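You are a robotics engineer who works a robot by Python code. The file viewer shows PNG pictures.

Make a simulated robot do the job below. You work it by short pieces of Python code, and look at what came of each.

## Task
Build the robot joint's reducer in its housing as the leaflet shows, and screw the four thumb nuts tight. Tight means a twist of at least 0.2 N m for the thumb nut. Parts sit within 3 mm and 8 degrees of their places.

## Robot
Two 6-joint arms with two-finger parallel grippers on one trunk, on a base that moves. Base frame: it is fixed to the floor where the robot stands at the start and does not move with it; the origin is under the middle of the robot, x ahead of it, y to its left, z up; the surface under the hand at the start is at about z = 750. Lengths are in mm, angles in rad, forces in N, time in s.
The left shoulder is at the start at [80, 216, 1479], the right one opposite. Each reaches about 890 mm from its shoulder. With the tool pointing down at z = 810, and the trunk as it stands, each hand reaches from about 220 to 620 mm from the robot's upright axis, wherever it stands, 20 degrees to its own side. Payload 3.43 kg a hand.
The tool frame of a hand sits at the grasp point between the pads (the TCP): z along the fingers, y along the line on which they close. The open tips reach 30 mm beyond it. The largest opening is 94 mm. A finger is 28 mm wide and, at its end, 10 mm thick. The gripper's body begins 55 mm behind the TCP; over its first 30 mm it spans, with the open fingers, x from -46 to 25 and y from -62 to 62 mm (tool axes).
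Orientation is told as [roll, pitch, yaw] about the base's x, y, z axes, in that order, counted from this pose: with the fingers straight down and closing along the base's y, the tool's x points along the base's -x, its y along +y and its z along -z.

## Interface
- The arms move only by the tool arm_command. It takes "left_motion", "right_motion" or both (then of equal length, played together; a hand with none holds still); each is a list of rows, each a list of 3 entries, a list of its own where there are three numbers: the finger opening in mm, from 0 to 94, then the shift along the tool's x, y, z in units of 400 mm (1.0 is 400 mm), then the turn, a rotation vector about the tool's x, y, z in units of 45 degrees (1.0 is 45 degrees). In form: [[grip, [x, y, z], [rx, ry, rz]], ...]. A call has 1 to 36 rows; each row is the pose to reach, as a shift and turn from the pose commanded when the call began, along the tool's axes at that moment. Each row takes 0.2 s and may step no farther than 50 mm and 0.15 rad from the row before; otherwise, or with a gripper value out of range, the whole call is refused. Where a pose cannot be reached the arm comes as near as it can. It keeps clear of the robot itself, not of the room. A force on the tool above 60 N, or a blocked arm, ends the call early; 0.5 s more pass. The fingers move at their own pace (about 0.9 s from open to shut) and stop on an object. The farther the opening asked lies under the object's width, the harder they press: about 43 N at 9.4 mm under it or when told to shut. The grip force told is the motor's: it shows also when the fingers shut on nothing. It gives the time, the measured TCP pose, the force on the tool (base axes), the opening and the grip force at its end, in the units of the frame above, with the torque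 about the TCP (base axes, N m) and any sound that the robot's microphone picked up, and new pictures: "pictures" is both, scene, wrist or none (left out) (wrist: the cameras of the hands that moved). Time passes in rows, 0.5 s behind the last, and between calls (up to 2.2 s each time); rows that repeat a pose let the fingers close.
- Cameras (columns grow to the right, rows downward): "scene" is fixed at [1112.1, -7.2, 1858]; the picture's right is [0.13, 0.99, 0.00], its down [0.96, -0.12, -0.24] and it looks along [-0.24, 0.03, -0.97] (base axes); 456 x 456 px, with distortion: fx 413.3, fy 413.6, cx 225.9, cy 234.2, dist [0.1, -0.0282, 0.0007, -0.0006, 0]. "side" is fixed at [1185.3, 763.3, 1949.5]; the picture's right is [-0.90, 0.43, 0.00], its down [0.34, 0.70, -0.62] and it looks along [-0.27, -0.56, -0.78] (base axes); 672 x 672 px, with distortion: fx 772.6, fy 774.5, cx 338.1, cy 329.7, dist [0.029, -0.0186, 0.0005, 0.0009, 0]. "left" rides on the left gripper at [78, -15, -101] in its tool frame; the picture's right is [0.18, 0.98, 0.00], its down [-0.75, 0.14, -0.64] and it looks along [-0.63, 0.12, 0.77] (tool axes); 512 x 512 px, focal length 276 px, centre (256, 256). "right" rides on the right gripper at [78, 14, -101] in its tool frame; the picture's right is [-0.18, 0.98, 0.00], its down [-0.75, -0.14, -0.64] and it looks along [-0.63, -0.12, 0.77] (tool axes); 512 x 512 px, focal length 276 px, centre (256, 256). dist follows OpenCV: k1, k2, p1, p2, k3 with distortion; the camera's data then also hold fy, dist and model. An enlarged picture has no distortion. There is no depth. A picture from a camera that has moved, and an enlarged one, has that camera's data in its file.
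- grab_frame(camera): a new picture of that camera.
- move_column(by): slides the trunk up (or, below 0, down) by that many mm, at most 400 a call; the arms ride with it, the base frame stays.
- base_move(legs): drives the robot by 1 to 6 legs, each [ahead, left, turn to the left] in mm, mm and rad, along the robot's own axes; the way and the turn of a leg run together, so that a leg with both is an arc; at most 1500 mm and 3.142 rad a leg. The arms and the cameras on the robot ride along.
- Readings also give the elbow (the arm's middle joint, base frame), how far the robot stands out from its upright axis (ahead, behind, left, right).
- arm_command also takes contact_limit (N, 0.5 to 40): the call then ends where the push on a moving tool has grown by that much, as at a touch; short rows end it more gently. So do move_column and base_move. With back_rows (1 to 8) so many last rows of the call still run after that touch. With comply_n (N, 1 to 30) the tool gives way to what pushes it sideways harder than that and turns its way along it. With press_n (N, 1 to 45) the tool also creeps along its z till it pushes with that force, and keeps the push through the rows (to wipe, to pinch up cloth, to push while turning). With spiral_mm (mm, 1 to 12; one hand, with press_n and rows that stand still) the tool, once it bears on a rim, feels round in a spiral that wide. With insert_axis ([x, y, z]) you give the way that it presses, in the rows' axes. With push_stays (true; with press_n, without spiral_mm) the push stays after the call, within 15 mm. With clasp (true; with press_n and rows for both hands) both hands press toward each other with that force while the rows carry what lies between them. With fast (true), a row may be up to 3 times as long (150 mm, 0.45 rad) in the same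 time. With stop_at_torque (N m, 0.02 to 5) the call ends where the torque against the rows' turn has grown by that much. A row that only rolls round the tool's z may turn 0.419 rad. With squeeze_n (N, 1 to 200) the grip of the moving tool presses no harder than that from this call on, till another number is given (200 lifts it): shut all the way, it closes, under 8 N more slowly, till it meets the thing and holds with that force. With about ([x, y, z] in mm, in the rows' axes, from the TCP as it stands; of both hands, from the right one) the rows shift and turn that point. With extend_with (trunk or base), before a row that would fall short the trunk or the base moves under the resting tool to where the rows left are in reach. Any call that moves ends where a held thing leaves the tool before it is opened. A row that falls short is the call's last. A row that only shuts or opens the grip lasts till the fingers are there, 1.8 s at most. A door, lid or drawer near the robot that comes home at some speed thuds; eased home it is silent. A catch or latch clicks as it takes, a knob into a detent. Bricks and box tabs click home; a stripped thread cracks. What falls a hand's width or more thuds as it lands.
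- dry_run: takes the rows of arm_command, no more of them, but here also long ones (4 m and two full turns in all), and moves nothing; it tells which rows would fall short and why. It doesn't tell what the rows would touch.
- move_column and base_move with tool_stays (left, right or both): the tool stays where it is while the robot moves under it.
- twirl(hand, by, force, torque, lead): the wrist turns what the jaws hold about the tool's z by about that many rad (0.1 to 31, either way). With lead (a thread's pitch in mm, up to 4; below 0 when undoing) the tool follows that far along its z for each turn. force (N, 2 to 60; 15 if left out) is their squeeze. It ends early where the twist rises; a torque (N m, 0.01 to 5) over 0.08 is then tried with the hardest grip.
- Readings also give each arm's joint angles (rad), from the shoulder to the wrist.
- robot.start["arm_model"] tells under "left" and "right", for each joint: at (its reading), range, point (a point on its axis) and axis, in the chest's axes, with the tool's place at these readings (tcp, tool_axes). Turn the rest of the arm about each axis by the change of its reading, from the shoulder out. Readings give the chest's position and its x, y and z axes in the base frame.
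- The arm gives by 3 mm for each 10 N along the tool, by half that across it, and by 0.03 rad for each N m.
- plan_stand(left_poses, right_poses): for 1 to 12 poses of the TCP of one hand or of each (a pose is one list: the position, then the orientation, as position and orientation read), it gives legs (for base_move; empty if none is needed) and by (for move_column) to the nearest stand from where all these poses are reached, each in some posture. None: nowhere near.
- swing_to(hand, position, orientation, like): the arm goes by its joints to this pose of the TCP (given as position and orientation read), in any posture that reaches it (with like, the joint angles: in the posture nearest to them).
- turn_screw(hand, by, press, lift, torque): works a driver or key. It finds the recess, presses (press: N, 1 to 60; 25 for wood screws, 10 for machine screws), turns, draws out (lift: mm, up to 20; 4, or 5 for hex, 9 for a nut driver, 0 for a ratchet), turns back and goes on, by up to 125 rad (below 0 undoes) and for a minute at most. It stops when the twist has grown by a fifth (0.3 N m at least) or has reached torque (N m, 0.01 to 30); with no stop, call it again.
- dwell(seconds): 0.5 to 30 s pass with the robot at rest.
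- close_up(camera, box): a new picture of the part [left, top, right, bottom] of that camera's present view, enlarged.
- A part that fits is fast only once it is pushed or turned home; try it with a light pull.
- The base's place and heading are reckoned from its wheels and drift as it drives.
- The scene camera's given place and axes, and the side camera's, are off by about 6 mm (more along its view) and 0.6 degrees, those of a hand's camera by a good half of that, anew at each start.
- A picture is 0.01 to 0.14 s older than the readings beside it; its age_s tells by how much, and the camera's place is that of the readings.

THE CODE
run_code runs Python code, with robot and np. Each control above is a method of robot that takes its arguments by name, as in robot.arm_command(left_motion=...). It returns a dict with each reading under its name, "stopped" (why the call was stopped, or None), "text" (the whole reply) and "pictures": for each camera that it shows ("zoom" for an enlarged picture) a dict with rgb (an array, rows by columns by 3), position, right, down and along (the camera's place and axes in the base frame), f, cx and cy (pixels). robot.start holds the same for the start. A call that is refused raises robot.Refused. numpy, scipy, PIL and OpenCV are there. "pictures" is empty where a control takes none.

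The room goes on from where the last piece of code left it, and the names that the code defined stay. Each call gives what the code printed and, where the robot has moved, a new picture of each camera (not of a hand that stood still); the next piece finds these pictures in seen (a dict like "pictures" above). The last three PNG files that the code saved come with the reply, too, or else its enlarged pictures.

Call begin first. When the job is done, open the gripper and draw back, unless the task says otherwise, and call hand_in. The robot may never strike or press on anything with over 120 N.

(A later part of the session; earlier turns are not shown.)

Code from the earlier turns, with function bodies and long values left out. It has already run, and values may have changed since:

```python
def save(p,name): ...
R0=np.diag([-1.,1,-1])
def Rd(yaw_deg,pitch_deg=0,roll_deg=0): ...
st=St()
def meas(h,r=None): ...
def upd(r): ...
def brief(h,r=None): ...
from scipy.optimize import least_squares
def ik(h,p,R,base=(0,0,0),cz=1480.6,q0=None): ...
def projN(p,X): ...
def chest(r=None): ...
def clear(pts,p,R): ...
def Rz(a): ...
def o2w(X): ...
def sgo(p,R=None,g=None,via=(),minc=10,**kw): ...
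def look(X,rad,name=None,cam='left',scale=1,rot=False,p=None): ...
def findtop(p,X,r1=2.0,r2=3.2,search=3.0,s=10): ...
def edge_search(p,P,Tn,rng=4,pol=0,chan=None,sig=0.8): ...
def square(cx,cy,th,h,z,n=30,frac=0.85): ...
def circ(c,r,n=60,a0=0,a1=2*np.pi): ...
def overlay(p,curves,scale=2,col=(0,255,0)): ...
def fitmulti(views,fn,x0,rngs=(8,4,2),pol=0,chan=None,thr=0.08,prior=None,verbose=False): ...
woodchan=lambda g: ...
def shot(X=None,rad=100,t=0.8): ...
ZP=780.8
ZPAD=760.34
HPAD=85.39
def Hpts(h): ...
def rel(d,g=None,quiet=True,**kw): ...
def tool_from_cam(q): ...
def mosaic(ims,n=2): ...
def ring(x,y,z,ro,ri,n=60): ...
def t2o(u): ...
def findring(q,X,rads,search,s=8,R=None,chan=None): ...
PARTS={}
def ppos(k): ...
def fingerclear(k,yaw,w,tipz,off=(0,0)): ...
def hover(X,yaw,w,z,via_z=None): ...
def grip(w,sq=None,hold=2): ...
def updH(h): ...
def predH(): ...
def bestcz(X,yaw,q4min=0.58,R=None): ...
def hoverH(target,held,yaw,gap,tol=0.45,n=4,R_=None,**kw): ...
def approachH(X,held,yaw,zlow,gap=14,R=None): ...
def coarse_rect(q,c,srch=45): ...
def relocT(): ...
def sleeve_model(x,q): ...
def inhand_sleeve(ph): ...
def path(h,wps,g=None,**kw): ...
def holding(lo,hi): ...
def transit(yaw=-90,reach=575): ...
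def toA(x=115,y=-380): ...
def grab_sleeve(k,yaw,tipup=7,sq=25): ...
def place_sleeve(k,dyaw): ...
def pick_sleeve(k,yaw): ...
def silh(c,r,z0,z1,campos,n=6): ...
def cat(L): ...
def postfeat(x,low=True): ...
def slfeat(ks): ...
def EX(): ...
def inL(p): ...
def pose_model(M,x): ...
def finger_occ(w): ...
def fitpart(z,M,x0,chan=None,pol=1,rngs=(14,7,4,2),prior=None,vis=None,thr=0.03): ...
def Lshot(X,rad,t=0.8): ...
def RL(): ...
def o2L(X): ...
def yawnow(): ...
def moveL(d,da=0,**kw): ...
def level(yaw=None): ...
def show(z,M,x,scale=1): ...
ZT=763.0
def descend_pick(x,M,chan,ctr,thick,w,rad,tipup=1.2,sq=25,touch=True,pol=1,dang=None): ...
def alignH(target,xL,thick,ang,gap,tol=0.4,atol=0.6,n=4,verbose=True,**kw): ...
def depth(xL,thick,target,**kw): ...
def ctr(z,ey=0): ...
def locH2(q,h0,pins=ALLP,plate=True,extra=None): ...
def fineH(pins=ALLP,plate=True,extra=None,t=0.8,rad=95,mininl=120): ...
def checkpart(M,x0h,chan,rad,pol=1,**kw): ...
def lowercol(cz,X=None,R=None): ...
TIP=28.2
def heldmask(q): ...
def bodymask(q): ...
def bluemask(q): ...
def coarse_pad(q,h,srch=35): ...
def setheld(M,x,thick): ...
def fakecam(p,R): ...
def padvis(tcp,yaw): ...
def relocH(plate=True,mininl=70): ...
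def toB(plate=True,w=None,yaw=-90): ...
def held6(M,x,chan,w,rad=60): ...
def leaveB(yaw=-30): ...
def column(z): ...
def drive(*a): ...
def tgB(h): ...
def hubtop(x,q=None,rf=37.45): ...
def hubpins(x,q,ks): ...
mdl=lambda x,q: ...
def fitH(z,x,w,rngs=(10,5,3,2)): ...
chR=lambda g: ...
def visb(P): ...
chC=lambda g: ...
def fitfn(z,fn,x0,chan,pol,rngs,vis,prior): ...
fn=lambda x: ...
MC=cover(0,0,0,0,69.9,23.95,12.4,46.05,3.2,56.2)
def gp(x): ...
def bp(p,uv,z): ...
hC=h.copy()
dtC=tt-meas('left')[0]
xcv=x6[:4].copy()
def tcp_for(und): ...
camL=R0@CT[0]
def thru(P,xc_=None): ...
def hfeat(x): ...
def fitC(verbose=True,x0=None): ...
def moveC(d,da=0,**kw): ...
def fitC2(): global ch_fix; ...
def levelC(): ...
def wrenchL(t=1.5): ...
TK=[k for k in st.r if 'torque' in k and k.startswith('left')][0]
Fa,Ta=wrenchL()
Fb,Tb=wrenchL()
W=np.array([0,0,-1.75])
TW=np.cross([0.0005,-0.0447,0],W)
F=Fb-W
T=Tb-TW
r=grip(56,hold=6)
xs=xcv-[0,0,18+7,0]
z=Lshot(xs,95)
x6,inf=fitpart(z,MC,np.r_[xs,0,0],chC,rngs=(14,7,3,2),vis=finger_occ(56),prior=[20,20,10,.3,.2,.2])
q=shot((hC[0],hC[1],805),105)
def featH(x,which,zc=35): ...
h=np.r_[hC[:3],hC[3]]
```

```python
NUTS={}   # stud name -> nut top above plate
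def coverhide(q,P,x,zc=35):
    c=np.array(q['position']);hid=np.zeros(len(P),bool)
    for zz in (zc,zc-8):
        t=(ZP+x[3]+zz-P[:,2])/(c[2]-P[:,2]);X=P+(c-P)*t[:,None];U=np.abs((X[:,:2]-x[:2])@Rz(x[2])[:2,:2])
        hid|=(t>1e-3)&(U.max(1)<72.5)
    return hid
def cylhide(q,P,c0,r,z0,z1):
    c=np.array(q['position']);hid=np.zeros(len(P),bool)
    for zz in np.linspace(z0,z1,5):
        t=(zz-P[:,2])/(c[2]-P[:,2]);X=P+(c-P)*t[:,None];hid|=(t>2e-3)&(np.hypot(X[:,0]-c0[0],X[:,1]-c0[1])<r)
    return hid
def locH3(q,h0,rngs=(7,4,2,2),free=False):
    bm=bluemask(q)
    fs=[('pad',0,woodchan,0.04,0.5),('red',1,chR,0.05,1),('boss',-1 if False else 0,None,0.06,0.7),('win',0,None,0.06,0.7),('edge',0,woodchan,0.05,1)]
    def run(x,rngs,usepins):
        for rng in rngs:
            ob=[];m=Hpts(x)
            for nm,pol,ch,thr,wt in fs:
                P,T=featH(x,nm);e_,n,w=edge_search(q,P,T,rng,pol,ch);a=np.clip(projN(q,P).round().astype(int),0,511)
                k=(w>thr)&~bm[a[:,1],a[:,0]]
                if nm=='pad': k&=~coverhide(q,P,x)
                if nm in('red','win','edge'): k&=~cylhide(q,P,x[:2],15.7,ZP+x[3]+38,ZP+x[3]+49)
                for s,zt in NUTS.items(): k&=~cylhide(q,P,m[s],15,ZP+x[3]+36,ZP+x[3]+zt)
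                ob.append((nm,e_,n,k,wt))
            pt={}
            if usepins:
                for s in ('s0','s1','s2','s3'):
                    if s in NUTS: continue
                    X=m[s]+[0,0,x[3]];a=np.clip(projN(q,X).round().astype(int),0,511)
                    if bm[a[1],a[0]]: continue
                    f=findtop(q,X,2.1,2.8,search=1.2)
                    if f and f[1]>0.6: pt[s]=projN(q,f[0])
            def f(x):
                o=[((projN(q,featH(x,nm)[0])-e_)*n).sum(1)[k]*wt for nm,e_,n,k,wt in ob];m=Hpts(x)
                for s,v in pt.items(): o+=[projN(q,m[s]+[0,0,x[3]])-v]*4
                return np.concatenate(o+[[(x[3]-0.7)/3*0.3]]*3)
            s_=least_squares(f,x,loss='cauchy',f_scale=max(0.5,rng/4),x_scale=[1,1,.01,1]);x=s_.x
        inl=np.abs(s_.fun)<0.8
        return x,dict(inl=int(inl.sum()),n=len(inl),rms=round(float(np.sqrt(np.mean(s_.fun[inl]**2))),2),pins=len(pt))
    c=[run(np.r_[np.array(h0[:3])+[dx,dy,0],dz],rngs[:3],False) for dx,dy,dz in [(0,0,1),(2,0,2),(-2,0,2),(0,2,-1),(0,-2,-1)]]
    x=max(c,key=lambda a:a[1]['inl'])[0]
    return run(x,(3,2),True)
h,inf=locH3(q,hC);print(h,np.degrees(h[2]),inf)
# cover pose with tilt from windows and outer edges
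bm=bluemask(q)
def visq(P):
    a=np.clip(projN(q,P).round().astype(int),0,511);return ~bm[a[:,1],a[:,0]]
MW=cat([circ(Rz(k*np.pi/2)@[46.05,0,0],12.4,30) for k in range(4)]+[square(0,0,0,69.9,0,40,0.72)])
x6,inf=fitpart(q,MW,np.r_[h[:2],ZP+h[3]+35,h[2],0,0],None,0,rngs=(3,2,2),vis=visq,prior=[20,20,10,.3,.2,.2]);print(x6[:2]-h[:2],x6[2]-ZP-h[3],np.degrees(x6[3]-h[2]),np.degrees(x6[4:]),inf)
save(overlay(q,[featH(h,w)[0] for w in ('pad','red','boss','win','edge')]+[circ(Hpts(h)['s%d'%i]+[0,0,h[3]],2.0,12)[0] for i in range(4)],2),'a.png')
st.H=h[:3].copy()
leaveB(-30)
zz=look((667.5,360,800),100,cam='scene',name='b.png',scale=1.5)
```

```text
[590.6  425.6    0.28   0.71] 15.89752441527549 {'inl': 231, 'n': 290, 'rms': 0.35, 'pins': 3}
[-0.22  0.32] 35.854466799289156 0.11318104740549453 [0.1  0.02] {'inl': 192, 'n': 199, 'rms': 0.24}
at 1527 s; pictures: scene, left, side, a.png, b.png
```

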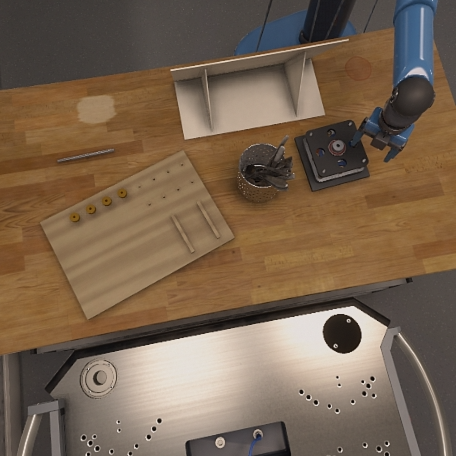

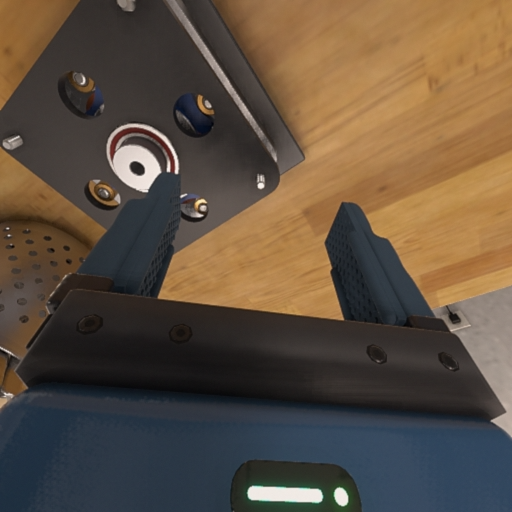

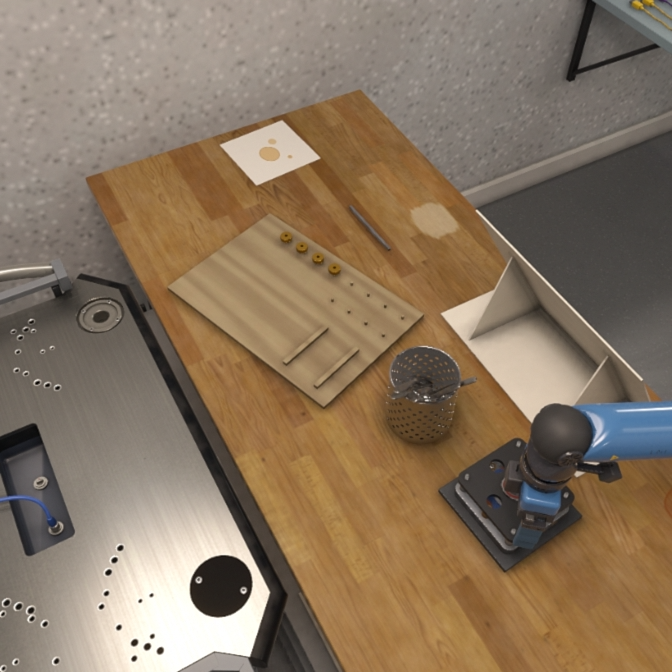

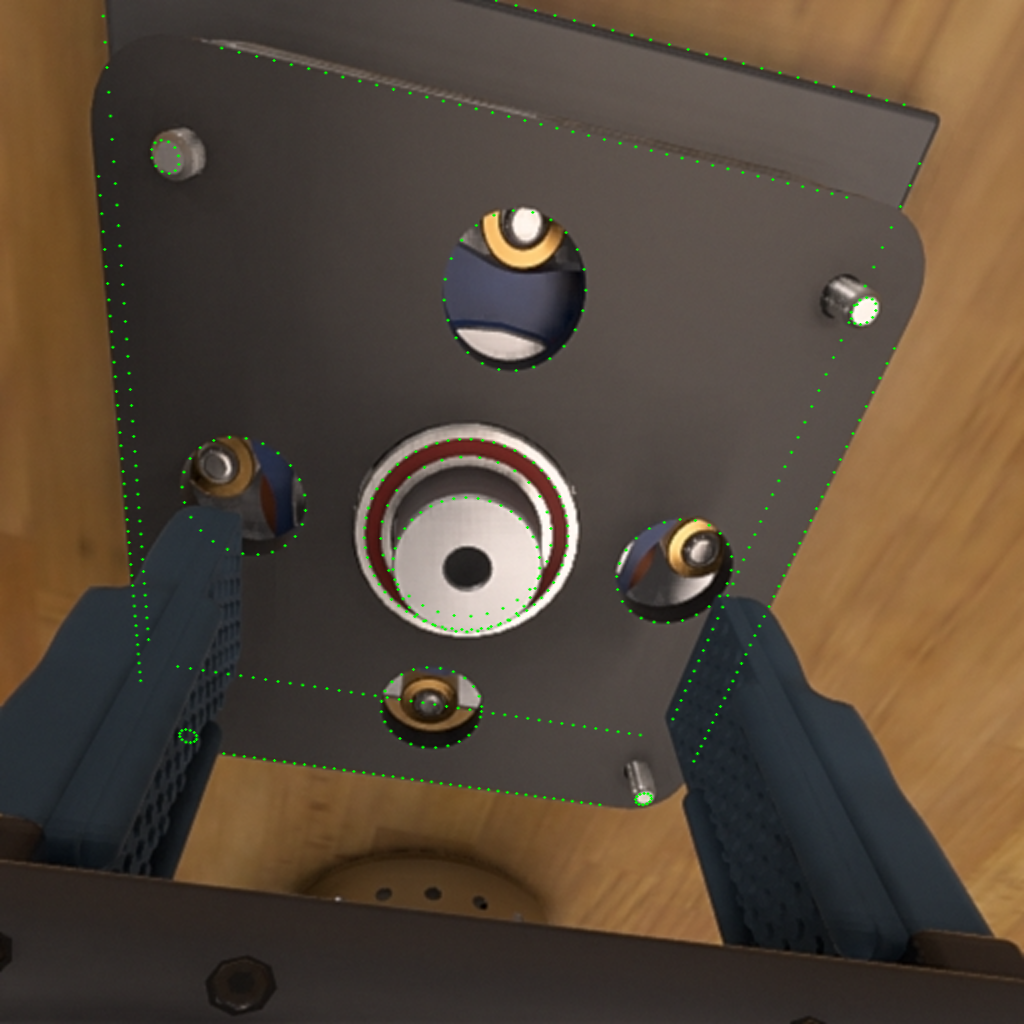

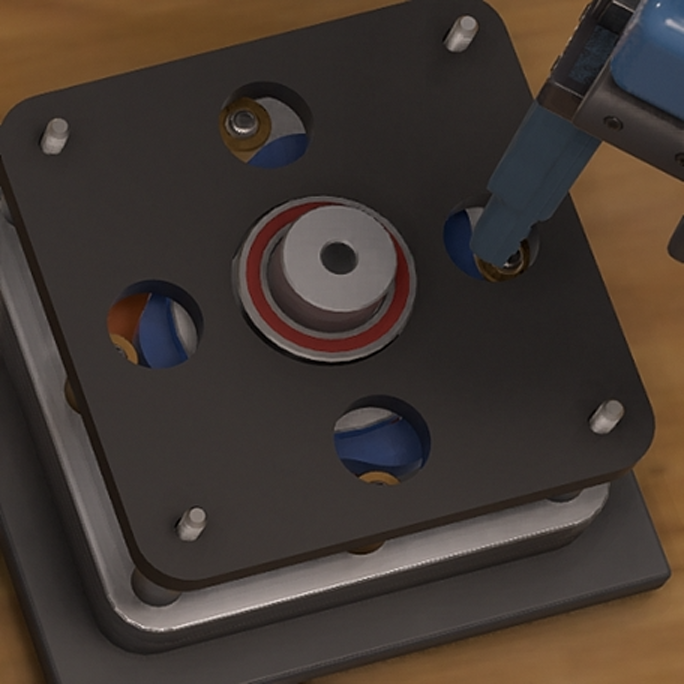

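```python
c,C=chest();b=(c[0],c[1],np.arctan2(C[1,0],C[0,0]))
m=Hpts(st.H)
for s in ('s0','s1','s2','s3'):
    X=np.r_[m[s][:2],845];cz=bestcz(X,-75);print(s,o2w(X).round(),'cz',cz)
    out=[]
    for yaw in range(-195,91,15):
        qq,e_,pts=ik('left',X,Rd(yaw),b,cz,st.r['left_joint angles'])
        d,l=clear(o2w(pts),o2w(X),Rz(-st.T[2])@Rd(yaw));out.append('%d:%d(%d)%s'%(yaw,d.min(),d.argmin(),'' if e_<1 and abs(qq[6])<2.95 else '!'))
    print('  ',' '.join(out),d)
```

```text
s0 [716. 423. 845.] cz 1473
   -195:137(2)! -180:113(1)! -165:113(1) -150:113(1) -135:113(1) -120:113(1) -105:113(1) -90:113(1) -75:113(1) -60:113(1) -45:113(1) -30:113(1) -15:113(1) 0:113(1) 15:113(1) 30:113(1) 45:113(1) 60:113(1) 75:113(1) 90:111(5) [172 113 115 170 172 111 195 197]
s1 [605. 408. 845.] cz 1505
   -195:46(2)! -180:58(2) -165:58(2) -150:58(2) -135:58(2) -120:58(2) -105:58(2) -90:58(2) -75:58(2) -60:58(2) -45:58(2) -30:58(2) -15:48(5) 0:33(5) 15:27(5) 30:32(5) 45:43(5) 60:58(2) 75:58(2) 90:58(2) [211 121  58  72  75  95 107 167]
s2 [621. 296. 845.] cz 1505
   -195:41(4) -180:30(4) -165:22(4) -150:18(4) -135:19(4) -120:25(4) -105:34(4) -90:45(4) -75:45(7) -60:49(2) -45:49(2) -30:41(5) -15:34(5) 0:30(4) 15:22(4) 30:18(4) 45:19(4) 60:25(4) 75:34(4) 90:15(5) [174  81  49  55  45  15  48  71]
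s3 [732. 312. 845.] cz 1393
   -195:26(4)! -180:23(4) -165:23(4) -150:26(4) -135:31(4) -120:40(4) -105:50(4) -90:55(1) -75:55(1) -60:50(4) -45:40(4) -30:32(4) -15:26(4) 0:23(4) 15:23(4) 30:26(4) 45:20(5) 60:8(5) 75:2(5) 90:0(5) [103  55  62  59  61   0 100  86]
at 1527 s; pictures: none, as the robot has not moved
```

```python
def relocH(plate=True,mininl=70):
    h0=predH();q=shot((h0[0],h0[1],790),150,t=0.6)
    c,s=findring(q,(h0[0],h0[1],ZP+38),[(21.18,-1),(17.77,1)],33,s=4,chan=chR)
    h,inf=locH3(q,np.r_[c[:2],h0[2]],rngs=(5,3,2))
    print('H',h,np.degrees(h[2]).round(2),inf,'ring %.2f'%s,'moved',(h[:2]-h0[:2]).round(1))
    st.lastq=overlay(q,[featH(h,w)[0] for w in ('pad','red','win','edge')],1)
    if inf['inl']<mininl or np.linalg.norm(h[:2]-h0[:2])>33 or abs(h[2]-h0[2])>0.03 or np.linalg.norm(h[:2]-c[:2])>5: save(st.lastq,'a.png');raise RuntimeError('housing not found')
    updH(h);return q,h
def fineH(t=0.8,rad=110,mininl=80,**kw):
    q=shot((st.H[0],st.H[1],805),rad,t=t)
    h,inf=locH3(q,st.H)
    tt,R=tool_from_cam(q);q['h']=h;q['inf']=inf
    if inf['inl']<mininl: save(overlay(q,[featH(h,w)[0] for w in ('pad','red','win','edge')],1.5),'a.png');raise RuntimeError('weak fit %s'%inf)
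    st.H=0.6*st.H+0.4*h[:3]
    return q,h,tt,R
transit(-75);q,h=relocH();save(st.lastq,'b.png')
q=toA(105,-340)
X=ppos('n0');print(X,o2w(X))
for yaw in (-45,-60,-75):
    print(yaw,bestcz([X[0],X[1],790],yaw),fingerclear('n0',yaw,40,764))
```

```text
H [591.02 424.96   0.28   0.19] 16.02 {'inl': 219, 'n': 251, 'rms': 0.36, 'pins': 3} ring 0.39 moved [ 1.5 -0.6]
base [ 129.5 -334.3] -37.76 None t 1540.2
tray (array([805.22, -91.08,   0.53]), 71, 79, 0.10363205541591915) moved [-4.7 20.6]
world base [ 106.53 -350.98  -45.59]
[ 780.21 -266.01  775.  ] [ 760.39 -371.9   775.  ]
-45 1481 (np.float64(18.8), 'n1')
-60 1481 (np.float64(25.0), 'n1')
-75 1481 (np.float64(18.7), 'n1')
at 1541 s; pictures: scene, right, left, side, b.png
```

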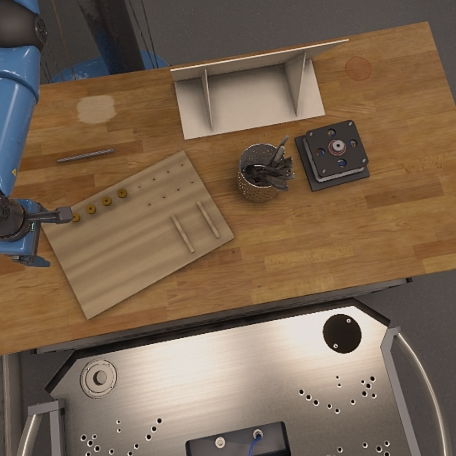

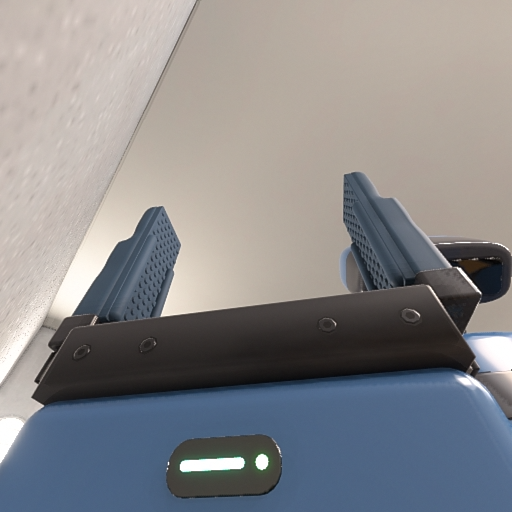

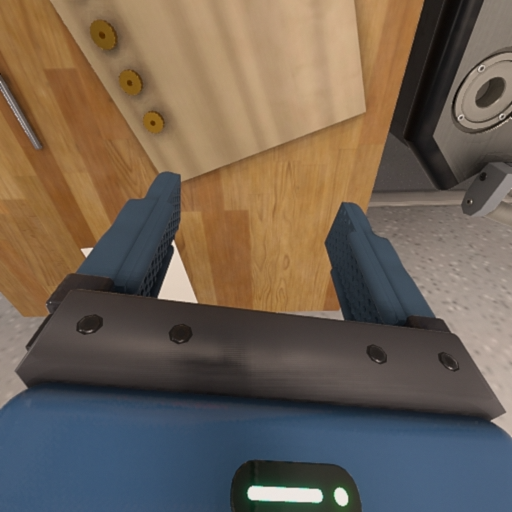

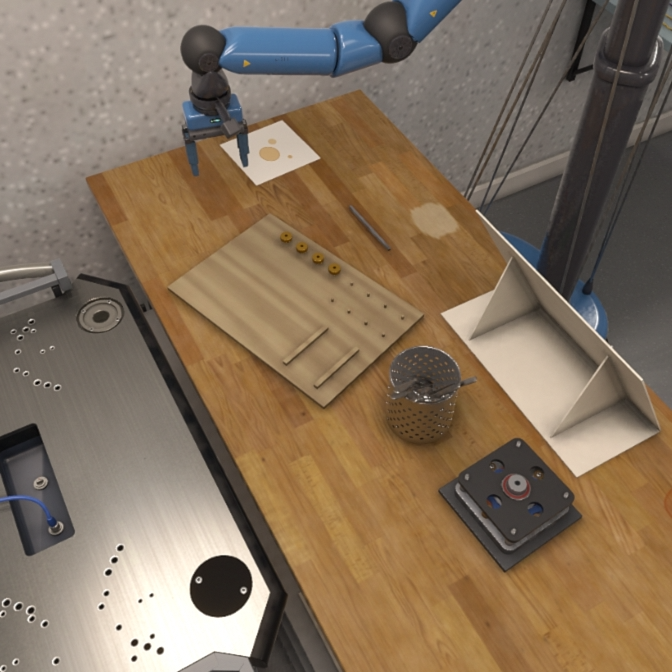

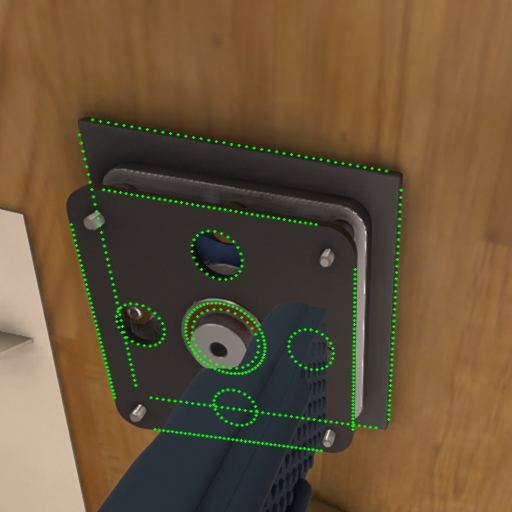

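```python
column(1481)
hover(X+[20,-45,0],-60,44,ZT+TIP+12+20)
qa=shot(X,22)
hover(X,-60,44,ZT+TIP+12+20)
qb=shot(X,22)
hover(X+[-25,55,0],-60,44,ZT+TIP+12+12)
qc=shot(X,22)
hover(X,-60,44,ZT+TIP+12+20)
save(mosaic([qa['rgb'],qb['rgb'],qc['rgb']],3) if False else mosaic([overlay(q_,[circ(X,13)[0]],1) for q_ in (qa,qb,qc)],3),'a.png')
```

```text
at 1551 s; pictures: scene, right, left, side, a.png
```

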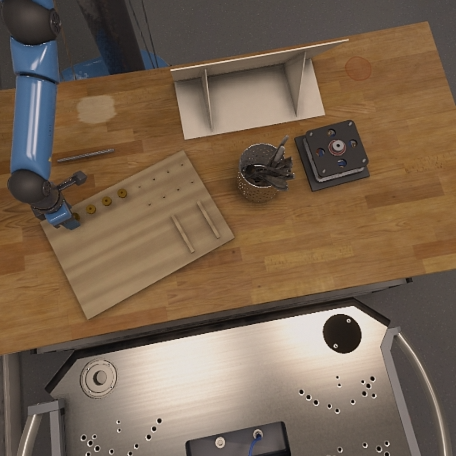

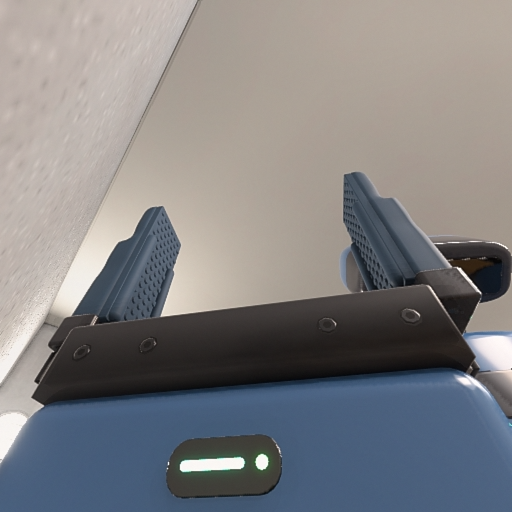

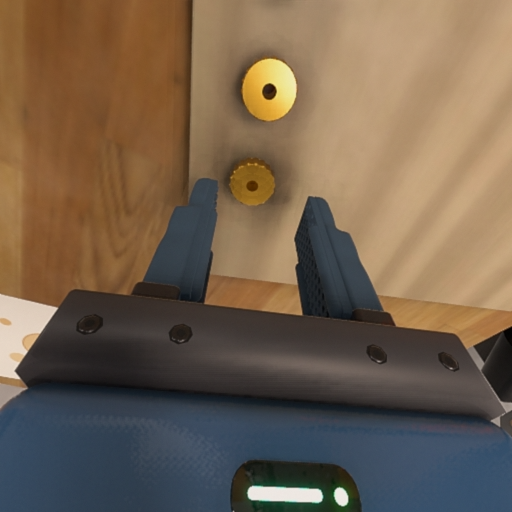

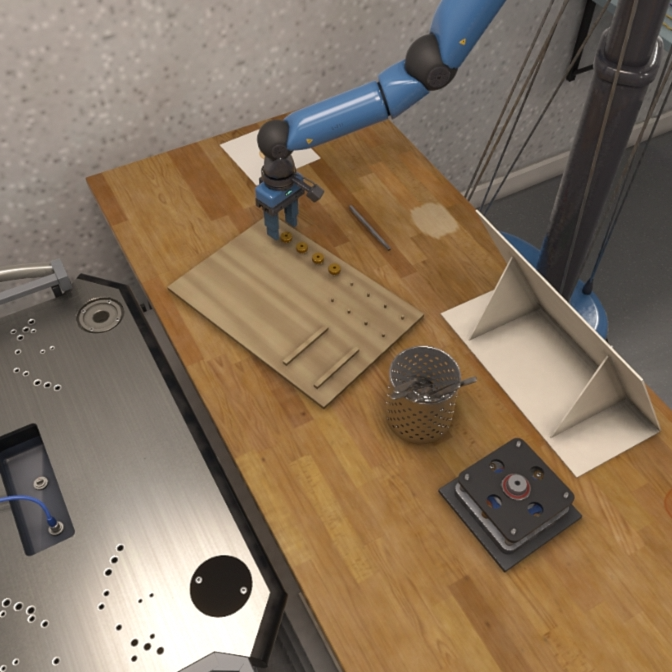

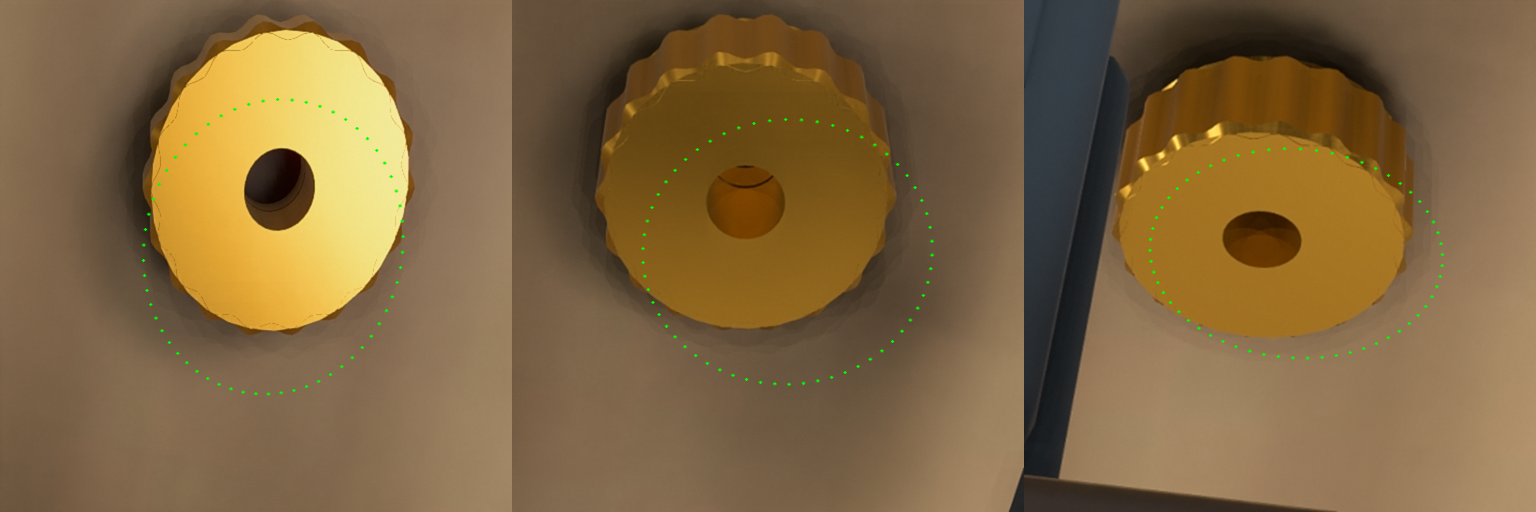

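```python
cs=[findring(q_,X,[(3.5,1)],9)[0] for q_ in (qa,qb,qc)];print(cs)
A=np.zeros((3,3));B=np.zeros(3)
for q_,c in zip((qa,qb,qc),cs):
    o=np.array(q_['position']);v=(c-o)/np.linalg.norm(c-o);M_=np.eye(3)-np.outer(v,v);A+=M_;B+=M_@o
Pn=np.linalg.solve(A,B);print(Pn)
ims=[]
for q_ in (qa,qb,qc):
    c=findring(q_,Pn,[(3.5,1)],3)[0]
    f=fitmulti([q_],lambda x,q:circ((x[0],x[1],Pn[2]),x[2],40),np.r_[c[:2],3.5],rngs=(4,2),pol=0,thr=0.03);print(f)
    c=np.r_[f[0][:2],Pn[2]]
    ims.append(overlay(q_,[circ(c,12.9)[0],circ(c,f[0][2],20)[0],circ(c-[0,0,Pn[2]-ZT],13.5)[0]],1))
save(mosaic(ims,3),'a.png')
```

```text
[array([ 776.71, -261.51,  775.  ]), array([ 773.84, -264.26,  775.  ]), array([ 776.46, -266.26,  775.  ])]
[ 774.03 -262.    779.97]
(array([ 775.94, -261.22,    3.31]), 40, 40, 0.0903988736924375)
(array([ 772.32, -262.55,    3.34]), 40, 40, 0.1408666631901172)
(array([ 773.91, -262.16,    3.33]), 40, 40, 0.10576688261566494)
at 1551 s; pictures: a.png
```

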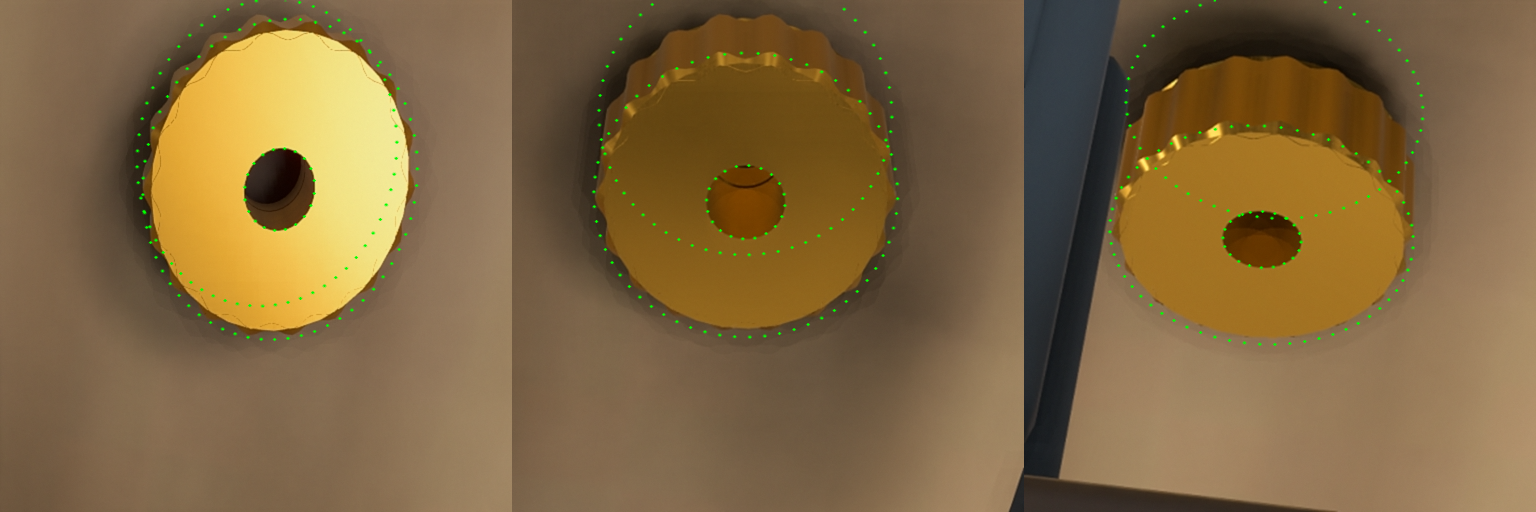

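```python
def bore(xl,search=6,t=0.6,rad=22):
    z=Lshot(xl,rad,t=t);c=findring(z,xl[:3],[(3.4,1)],search)[0]
    f=fitmulti([z],lambda x,q:circ((x[0],x[1],xl[2]),x[2],40),np.r_[c[:2],3.4],rngs=(4,2),pol=0,thr=0.03)
    return np.r_[f[0][:2],xl[2]],f[0][2],f[1],z
Pn=np.array([774.,-262.5,778.5])
xl,rb,n_,z=bore(o2L(Pn));print(xl,rb,n_)
moveL([xl[0]-1,xl[1]-0.45,0],g=3,hold=5)
n1L=None;res=[]
def disc(xl,t=0.5):
    c,rb,n_,z=bore(xl,8,t=t)
    f=fitmulti([z],lambda x,q:circ((x[0],x[1],xl[2]),x[2],90),np.r_[c[:2],12.4],rngs=(8,4,2),pol=-1,thr=0.05)
    return c,rb,f,z
moveL([0,0,xl[2]+TIP+5],step=3,contact_limit=4)
for i in range(3):
    r=moveL([0,0,-9 if i==0 else -5],step=0.7,contact_limit=3.5)
    moveL([0,0,-1],hold=1)
    c,rb,f,z=disc(np.array([-47.,0,-TIP]));print('top',meas('left')[0][2],st.r['left_contact_force'],c,rb,f)
    moveL([0,0,3],hold=1)
save(overlay(z,[circ(np.r_[f[0][:2],-TIP],f[0][2])[0]],1),'a.png')
moveL([0,0,6],hold=1);grip(40,hold=5)
moveL([0,0,-17],step=3,contact_limit=4)
for i in range(3):
    r=moveL([0,0,-12 if i==0 else -5],step=0.7,contact_limit=3.5)
    moveL([0,0,-1],hold=1)
    c,rb,f,z=disc(np.array([-47.,0,-TIP+15]));print('tray',meas('left')[0][2],st.r['left_contact_force'],c,rb,f)
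    moveL([0,0,3],hold=1)
save(overlay(z,[circ(np.r_[f[0][:2],-TIP+15],f[0][2])[0]],1),'b.png')
```

```text
[ -5.55  -4.39 -44.77] 3.387098117427337 39
left t=1557 p=[ 772.9 -263.3  807.3] rpy=[  0.23  -0.17 -60.1 ] F=[ 0.1  0.2 -0.6] T=[ 0.02 -0.03  0.03] w=3.0 g=0.1 stop=stopped in row 9 (left hand): the force on the tool changed by as much as was asked; the commanded pose now lies on the row's line, as far along as the tool got err=0.0
top 807.3 [-1.0, -0.3, 2.3] [-46.65   0.96 -28.2 ] 3.350400422410223 (array([-46.67,   0.96,  12.5 ]), 16, 22, 0.23999275952028565)
left t=1560 p=[ 772.6 -263.5  807. ] rpy=[  0.23  -0.06 -60.1 ] F=[-0.4  0.7  1. ] T=[ 0.    0.01 -0.02] w=2.8 g=0.0 stop=stopped in row 8 (left hand): the force on the tool changed by as much as was asked; the commanded pose now lies on the row's line, as far along as the tool got err=0.0
top 807.0 [0.8, -0.2, 3.1] [-46.99   0.89 -28.2 ] 3.3501392254253184 (array([-47.02,   0.93,  12.5 ]), 15, 21, 0.37458519040356725)
left t=1564 p=[ 773.2 -264.9  808. ] rpy=[  0.23  -0.17 -60.1 ] F=[-0.2  0.1  1.3] T=[ 0.03  0.03 -0.02] w=2.7 g=0.2 stop=stopped in row 8 (left hand): the force on the tool changed by as much as was asked; the commanded pose now lies on the row's line, as far along as the tool got err=0.0
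top 807.3 [0.5, -1.5, 2.1] [-47.12   0.59 -28.2 ] 3.3527812470081444 (array([-47.12,   0.58,  12.51]), 16, 25, 0.2771957041344906)
left t=1573 p=[ 772.  -262.2  793.1] rpy=[ -0.29   0.17 -60.1 ] F=[ 0.1 -0.2  0.6] T=[-0.03 -0.01  0.03] w=39.8 g=0.1 stop=stopped in row 12 (left hand): the force on the tool changed by as much as was asked; the commanded pose now lies on the row's line, as far along as the tool got err=0.0
tray 793.0 [-0.9, 0.9, 3.0] [-47.08   1.15 -13.2 ] 3.3456625971414393 (array([-47.06,   1.15,  12.49]), 12, 22, 0.24713220563566152)
left t=1576 p=[ 772.4 -261.8  792.6] rpy=[ -0.29   0.06 -60.1 ] F=[-0.2  0.2  0.9] T=[-0.03 -0.03 -0.02] w=39.8 g=0.0 stop=stopped in row 5 (left hand): the force on the tool changed by as much as was asked; the commanded pose now lies on the row's line, as far along as the tool got err=0.0
tray 792.5 [-1.3, 1.1, 3.4] [-45.79   0.55 -13.2 ] 3.34615836926087 (array([-45.8 ,   0.56,  12.47]), 13, 19, 0.29180308379335224)
left t=1580 p=[ 774.1 -262.9  791.9] rpy=[ -0.17   0.06 -60.1 ] F=[-0.2  0.   0.4] T=[ 0.02  0.01 -0.03] w=39.8 g=0.0 stop=stopped in row 8 (left hand): the force on the tool changed by as much as was asked; the commanded pose now lies on the row's line, as far along as the tool got err=0.0
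tray 791.8 [-0.5, 1.0, 3.9] [-46.68   0.36 -13.2 ] 3.3445229532832883 (array([-46.7 ,   0.35,  12.48]), 17, 23, 0.35825775713076025)
at 1582 s; pictures: scene, left, side, a.png, b.png
```

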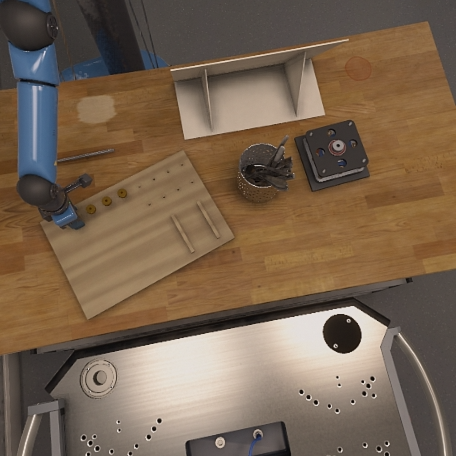

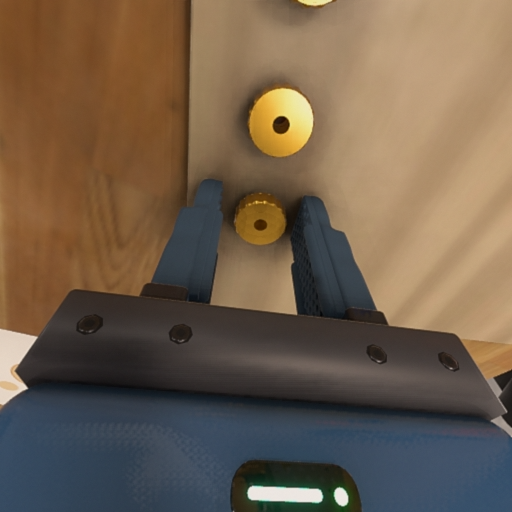

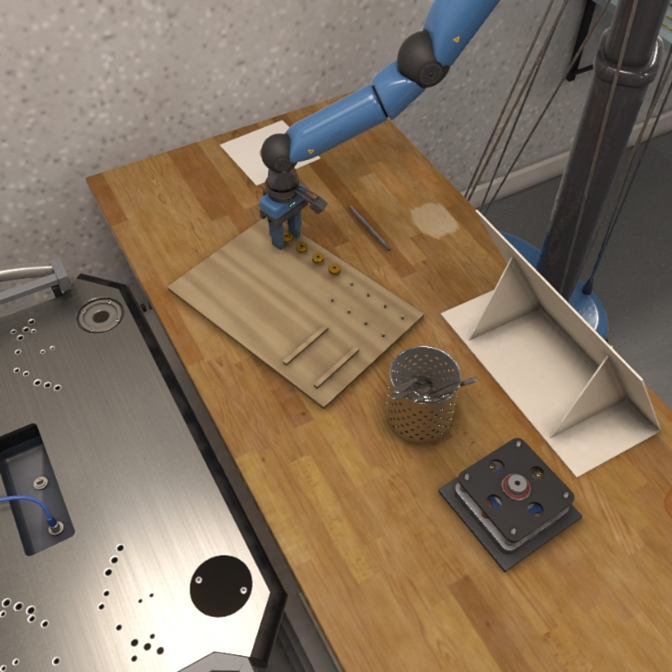

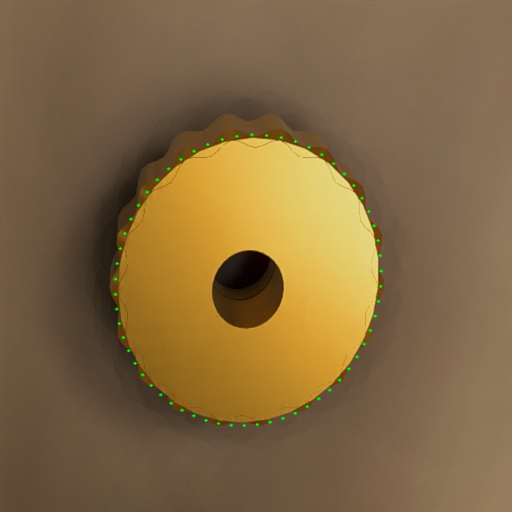

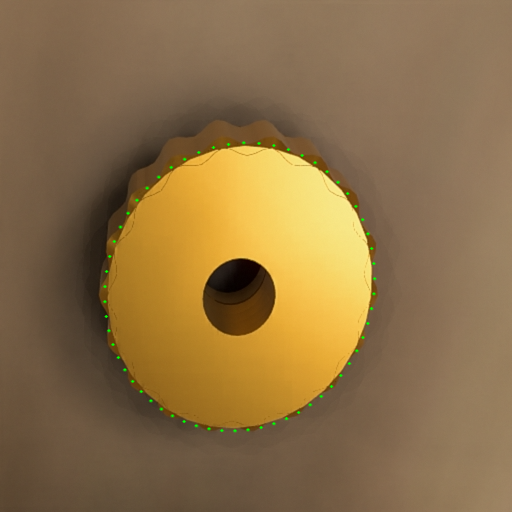

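```python
HN=15.0;AX=np.array([0.9,0.45])
def borez(xl,r0,search=3):
    c,rb,n_,z=bore(xl,search)
    k=r0/rb;return camL+(c-camL)*k,rb,n_,z
def grip_nut():
    # fingers open at 40, round the nut, tips 2..5 above the tray
    r=moveL([0,0,-9],step=0.7,contact_limit=3.5)
    if not r['stopped']: raise RuntimeError('no touch')
    moveL([0,0,-0.8],hold=1)
    c,r0,n_,z=bore(np.r_[AX,-TIP+HN],5);print(' touch',c,round(r0,3),n_,st.r['left_contact_force'])
    moveL(np.r_[c[:2]-AX,4.3],hold=1);c=np.r_[AX,c[2]-3.5]
    for i in range(4):
        c,rb,n_,z=borez(c,r0);print(' up',c,n_)
        if abs(c[0]-AX[0])<0.4 and abs(c[1]-AX[1])<0.9 and -18<c[2]<-15.5: break
        d=np.r_[(c[:2]-AX)*0.8,0 if -18<c[2]<-15.5 else c[2]+16.7];moveL(d,hold=1);c=c-d
    grip(0,42,hold=7);print(' ',brief('left'));holding(22,28)
    r=moveL([0,0,12],step=2.5,contact_limit=12)
    if r['stopped']: raise RuntimeError('stuck')
    c2,rb,n_,z=borez(np.r_[c[0],AX[1],c[2]],r0);print(' in hand',c2,n_,brief('left'))
    return c2,r0,z
xn,rb0,z=grip_nut();PARTS['n0']['gone']=True
save(overlay(z,[circ(xn,3.35,20)[0],circ(xn,12.5)[0]],2),'a.png')
zz=look(o2w(meas('left')[0]-[0,0,20]),35,cam='side',name='b.png')
```

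```text
left t=1583 p=[ 773.7 -263.2  792. ] rpy=[ -0.29   0.17 -60.1 ] F=[-0.2 -0.1  0.3] T=[-0.02 -0.01  0.02] w=39.8 g=0.1 stop=stopped in row 6 (left hand): the force on the tool changed by as much as was asked; the commanded pose now lies on the row's line, as far along as the tool got err=0.0
 touch [ -0.5    0.97 -13.2 ] 3.37 40 [-1.0, -0.4, 3.0]
 up [  0.68   1.23 -15.72] 40
  left t=1588 p=[ 772.5 -262.4  794.7] rpy=[  0.06  -0.11 -60.1 ] F=[-0.4 -0.3 -0.7] T=[0.02 0.01 0.02] w=24.2 g=42.8 stop=None
 in hand [  0.92   0.45 -15.2 ] 40 left t=1590 p=[ 774.3 -261.1  807.6] rpy=[  0.06  -0.11 -60.1 ] F=[-1.   0.6 -0.9] T=[ 0.01  0.03 -0.03] w=24.2 g=43.0 stop=None
at 1590 s; pictures: scene, left, side, a.png, b.png
```

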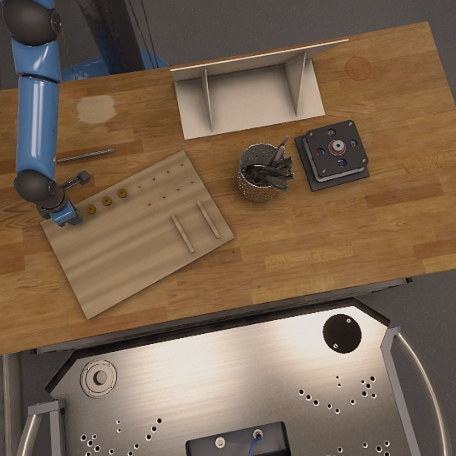

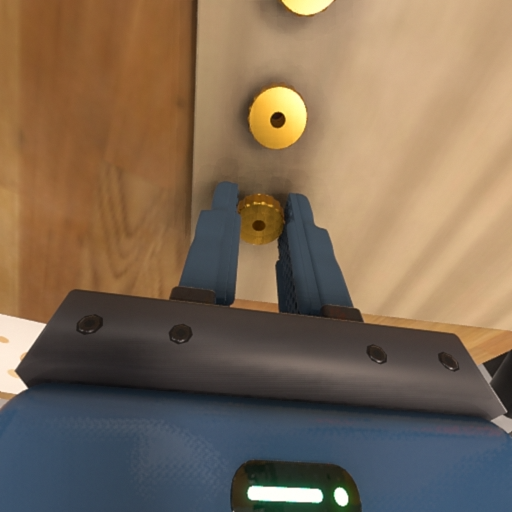

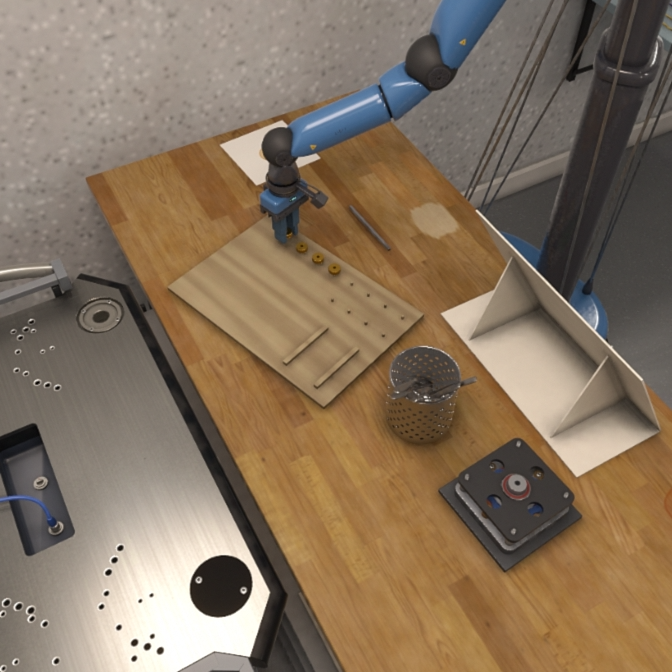

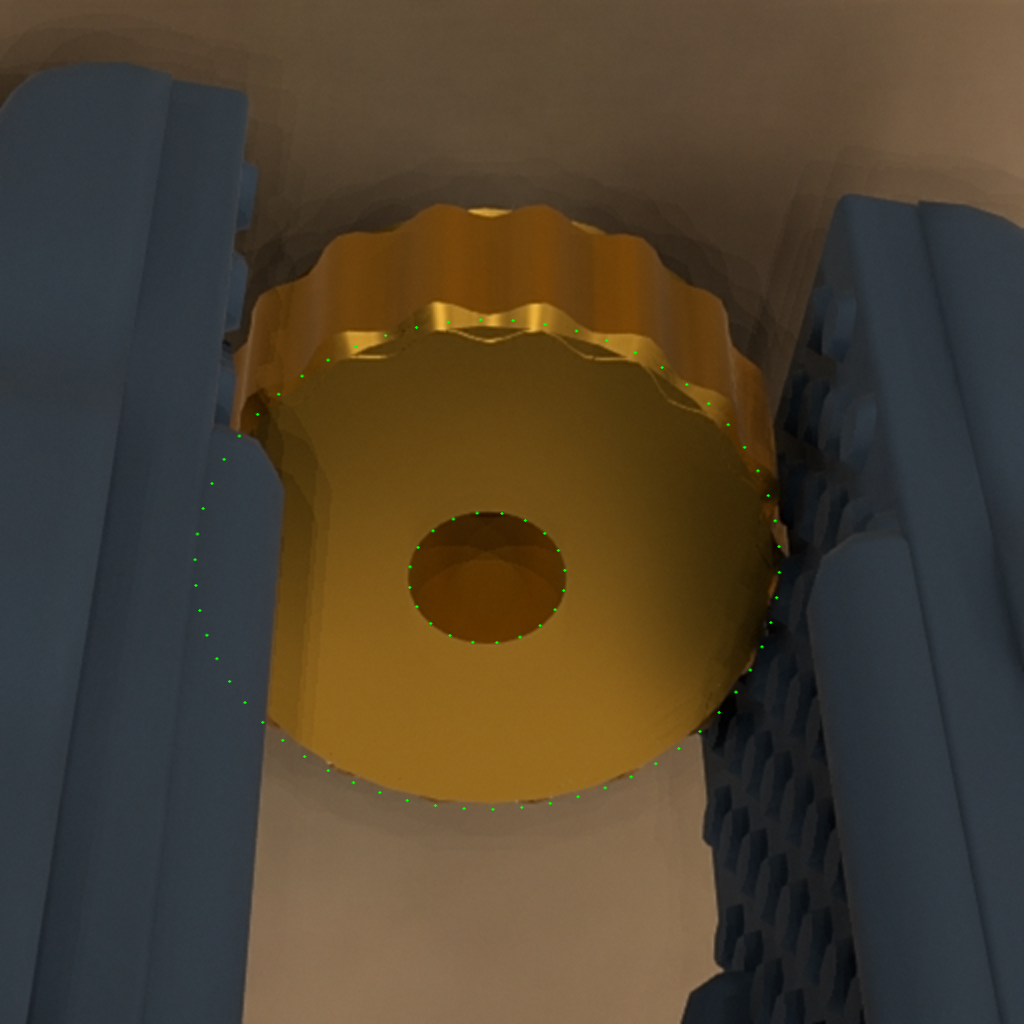

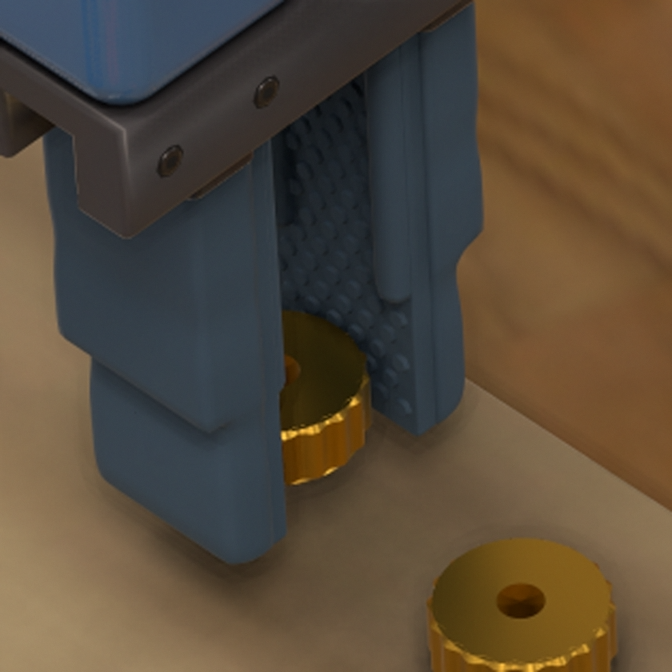

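```python
xn=np.array([0.85,0.45,-15.4,0]);MN=ring(0,0,0,13.2,3.35);setheld(MN,xn,HN)
q,h=toB(w=(22,27),yaw=-75)
def stud(s): return lambda h:Hpts(h)[s]
held=R0@np.r_[xn[:2],xn[2]-HN]
approachH(stud('s0')(st.H),held,-60,845,gap=14);holding(22,27)
e,da,q=alignH(stud('s0'),xn,HN,None,10,tol=0.7,n=3)
c,rb,n_,z=borez(xn[:3],rb0);print(c)
h=q['h'];save(overlay(q,[featH(h,w)[0] for w in ('pad','red','boss','win','edge')]+[circ(Hpts(h)['s%d'%i]+[0,0,h[3]],2.0,12)[0] for i in range(4)],2),'a.png')
```

```text
base [-66.3 307.4] -37.47 None t 1599.8
H [584.15 437.23   0.29  -1.62] 16.39 {'inl': 260, 'n': 270, 'rms': 0.29, 'pins': 1} ring 0.87 moved [-4.3 -9.2]
base [-86.4 441.8] -36.61 None t 1602.9
H [586.57 434.5    0.29   0.2 ] 16.35 {'inl': 311, 'n': 342, 'rms': 0.39, 'pins': 3} ring 0.67 moved [ 2.4 -2.7]
world base [  2.8  465.44 -44.94]
left t=1607 p=[621.9 507.  873.8] rpy=[  0.23  -0.23 -59.93] F=[ 0.2 -0.1  0.5] T=[-0.02 -0.02  0.01] w=24.2 g=43.4 stop=None err=4.0
  e [ 2.43 -2.42 -5.01] da 0.00 tilt [ 0.22 -0.14] {'inl': 226, 'n': 273, 'rms': 0.36, 'pins': 2}
  e [0.19 1.31 0.49] da 0.00 tilt [ 0.13 -0.18] {'inl': 236, 'n': 272, 'rms': 0.35, 'pins': 2}
  e [-0.92  0.32  0.85] da 0.00 tilt [ 0.17 -0.15] {'inl': 227, 'n': 269, 'rms': 0.35, 'pins': 2}
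[  1.79   0.63 -16.54]
at 1611 s; pictures: scene, right, left, side, a.png
```

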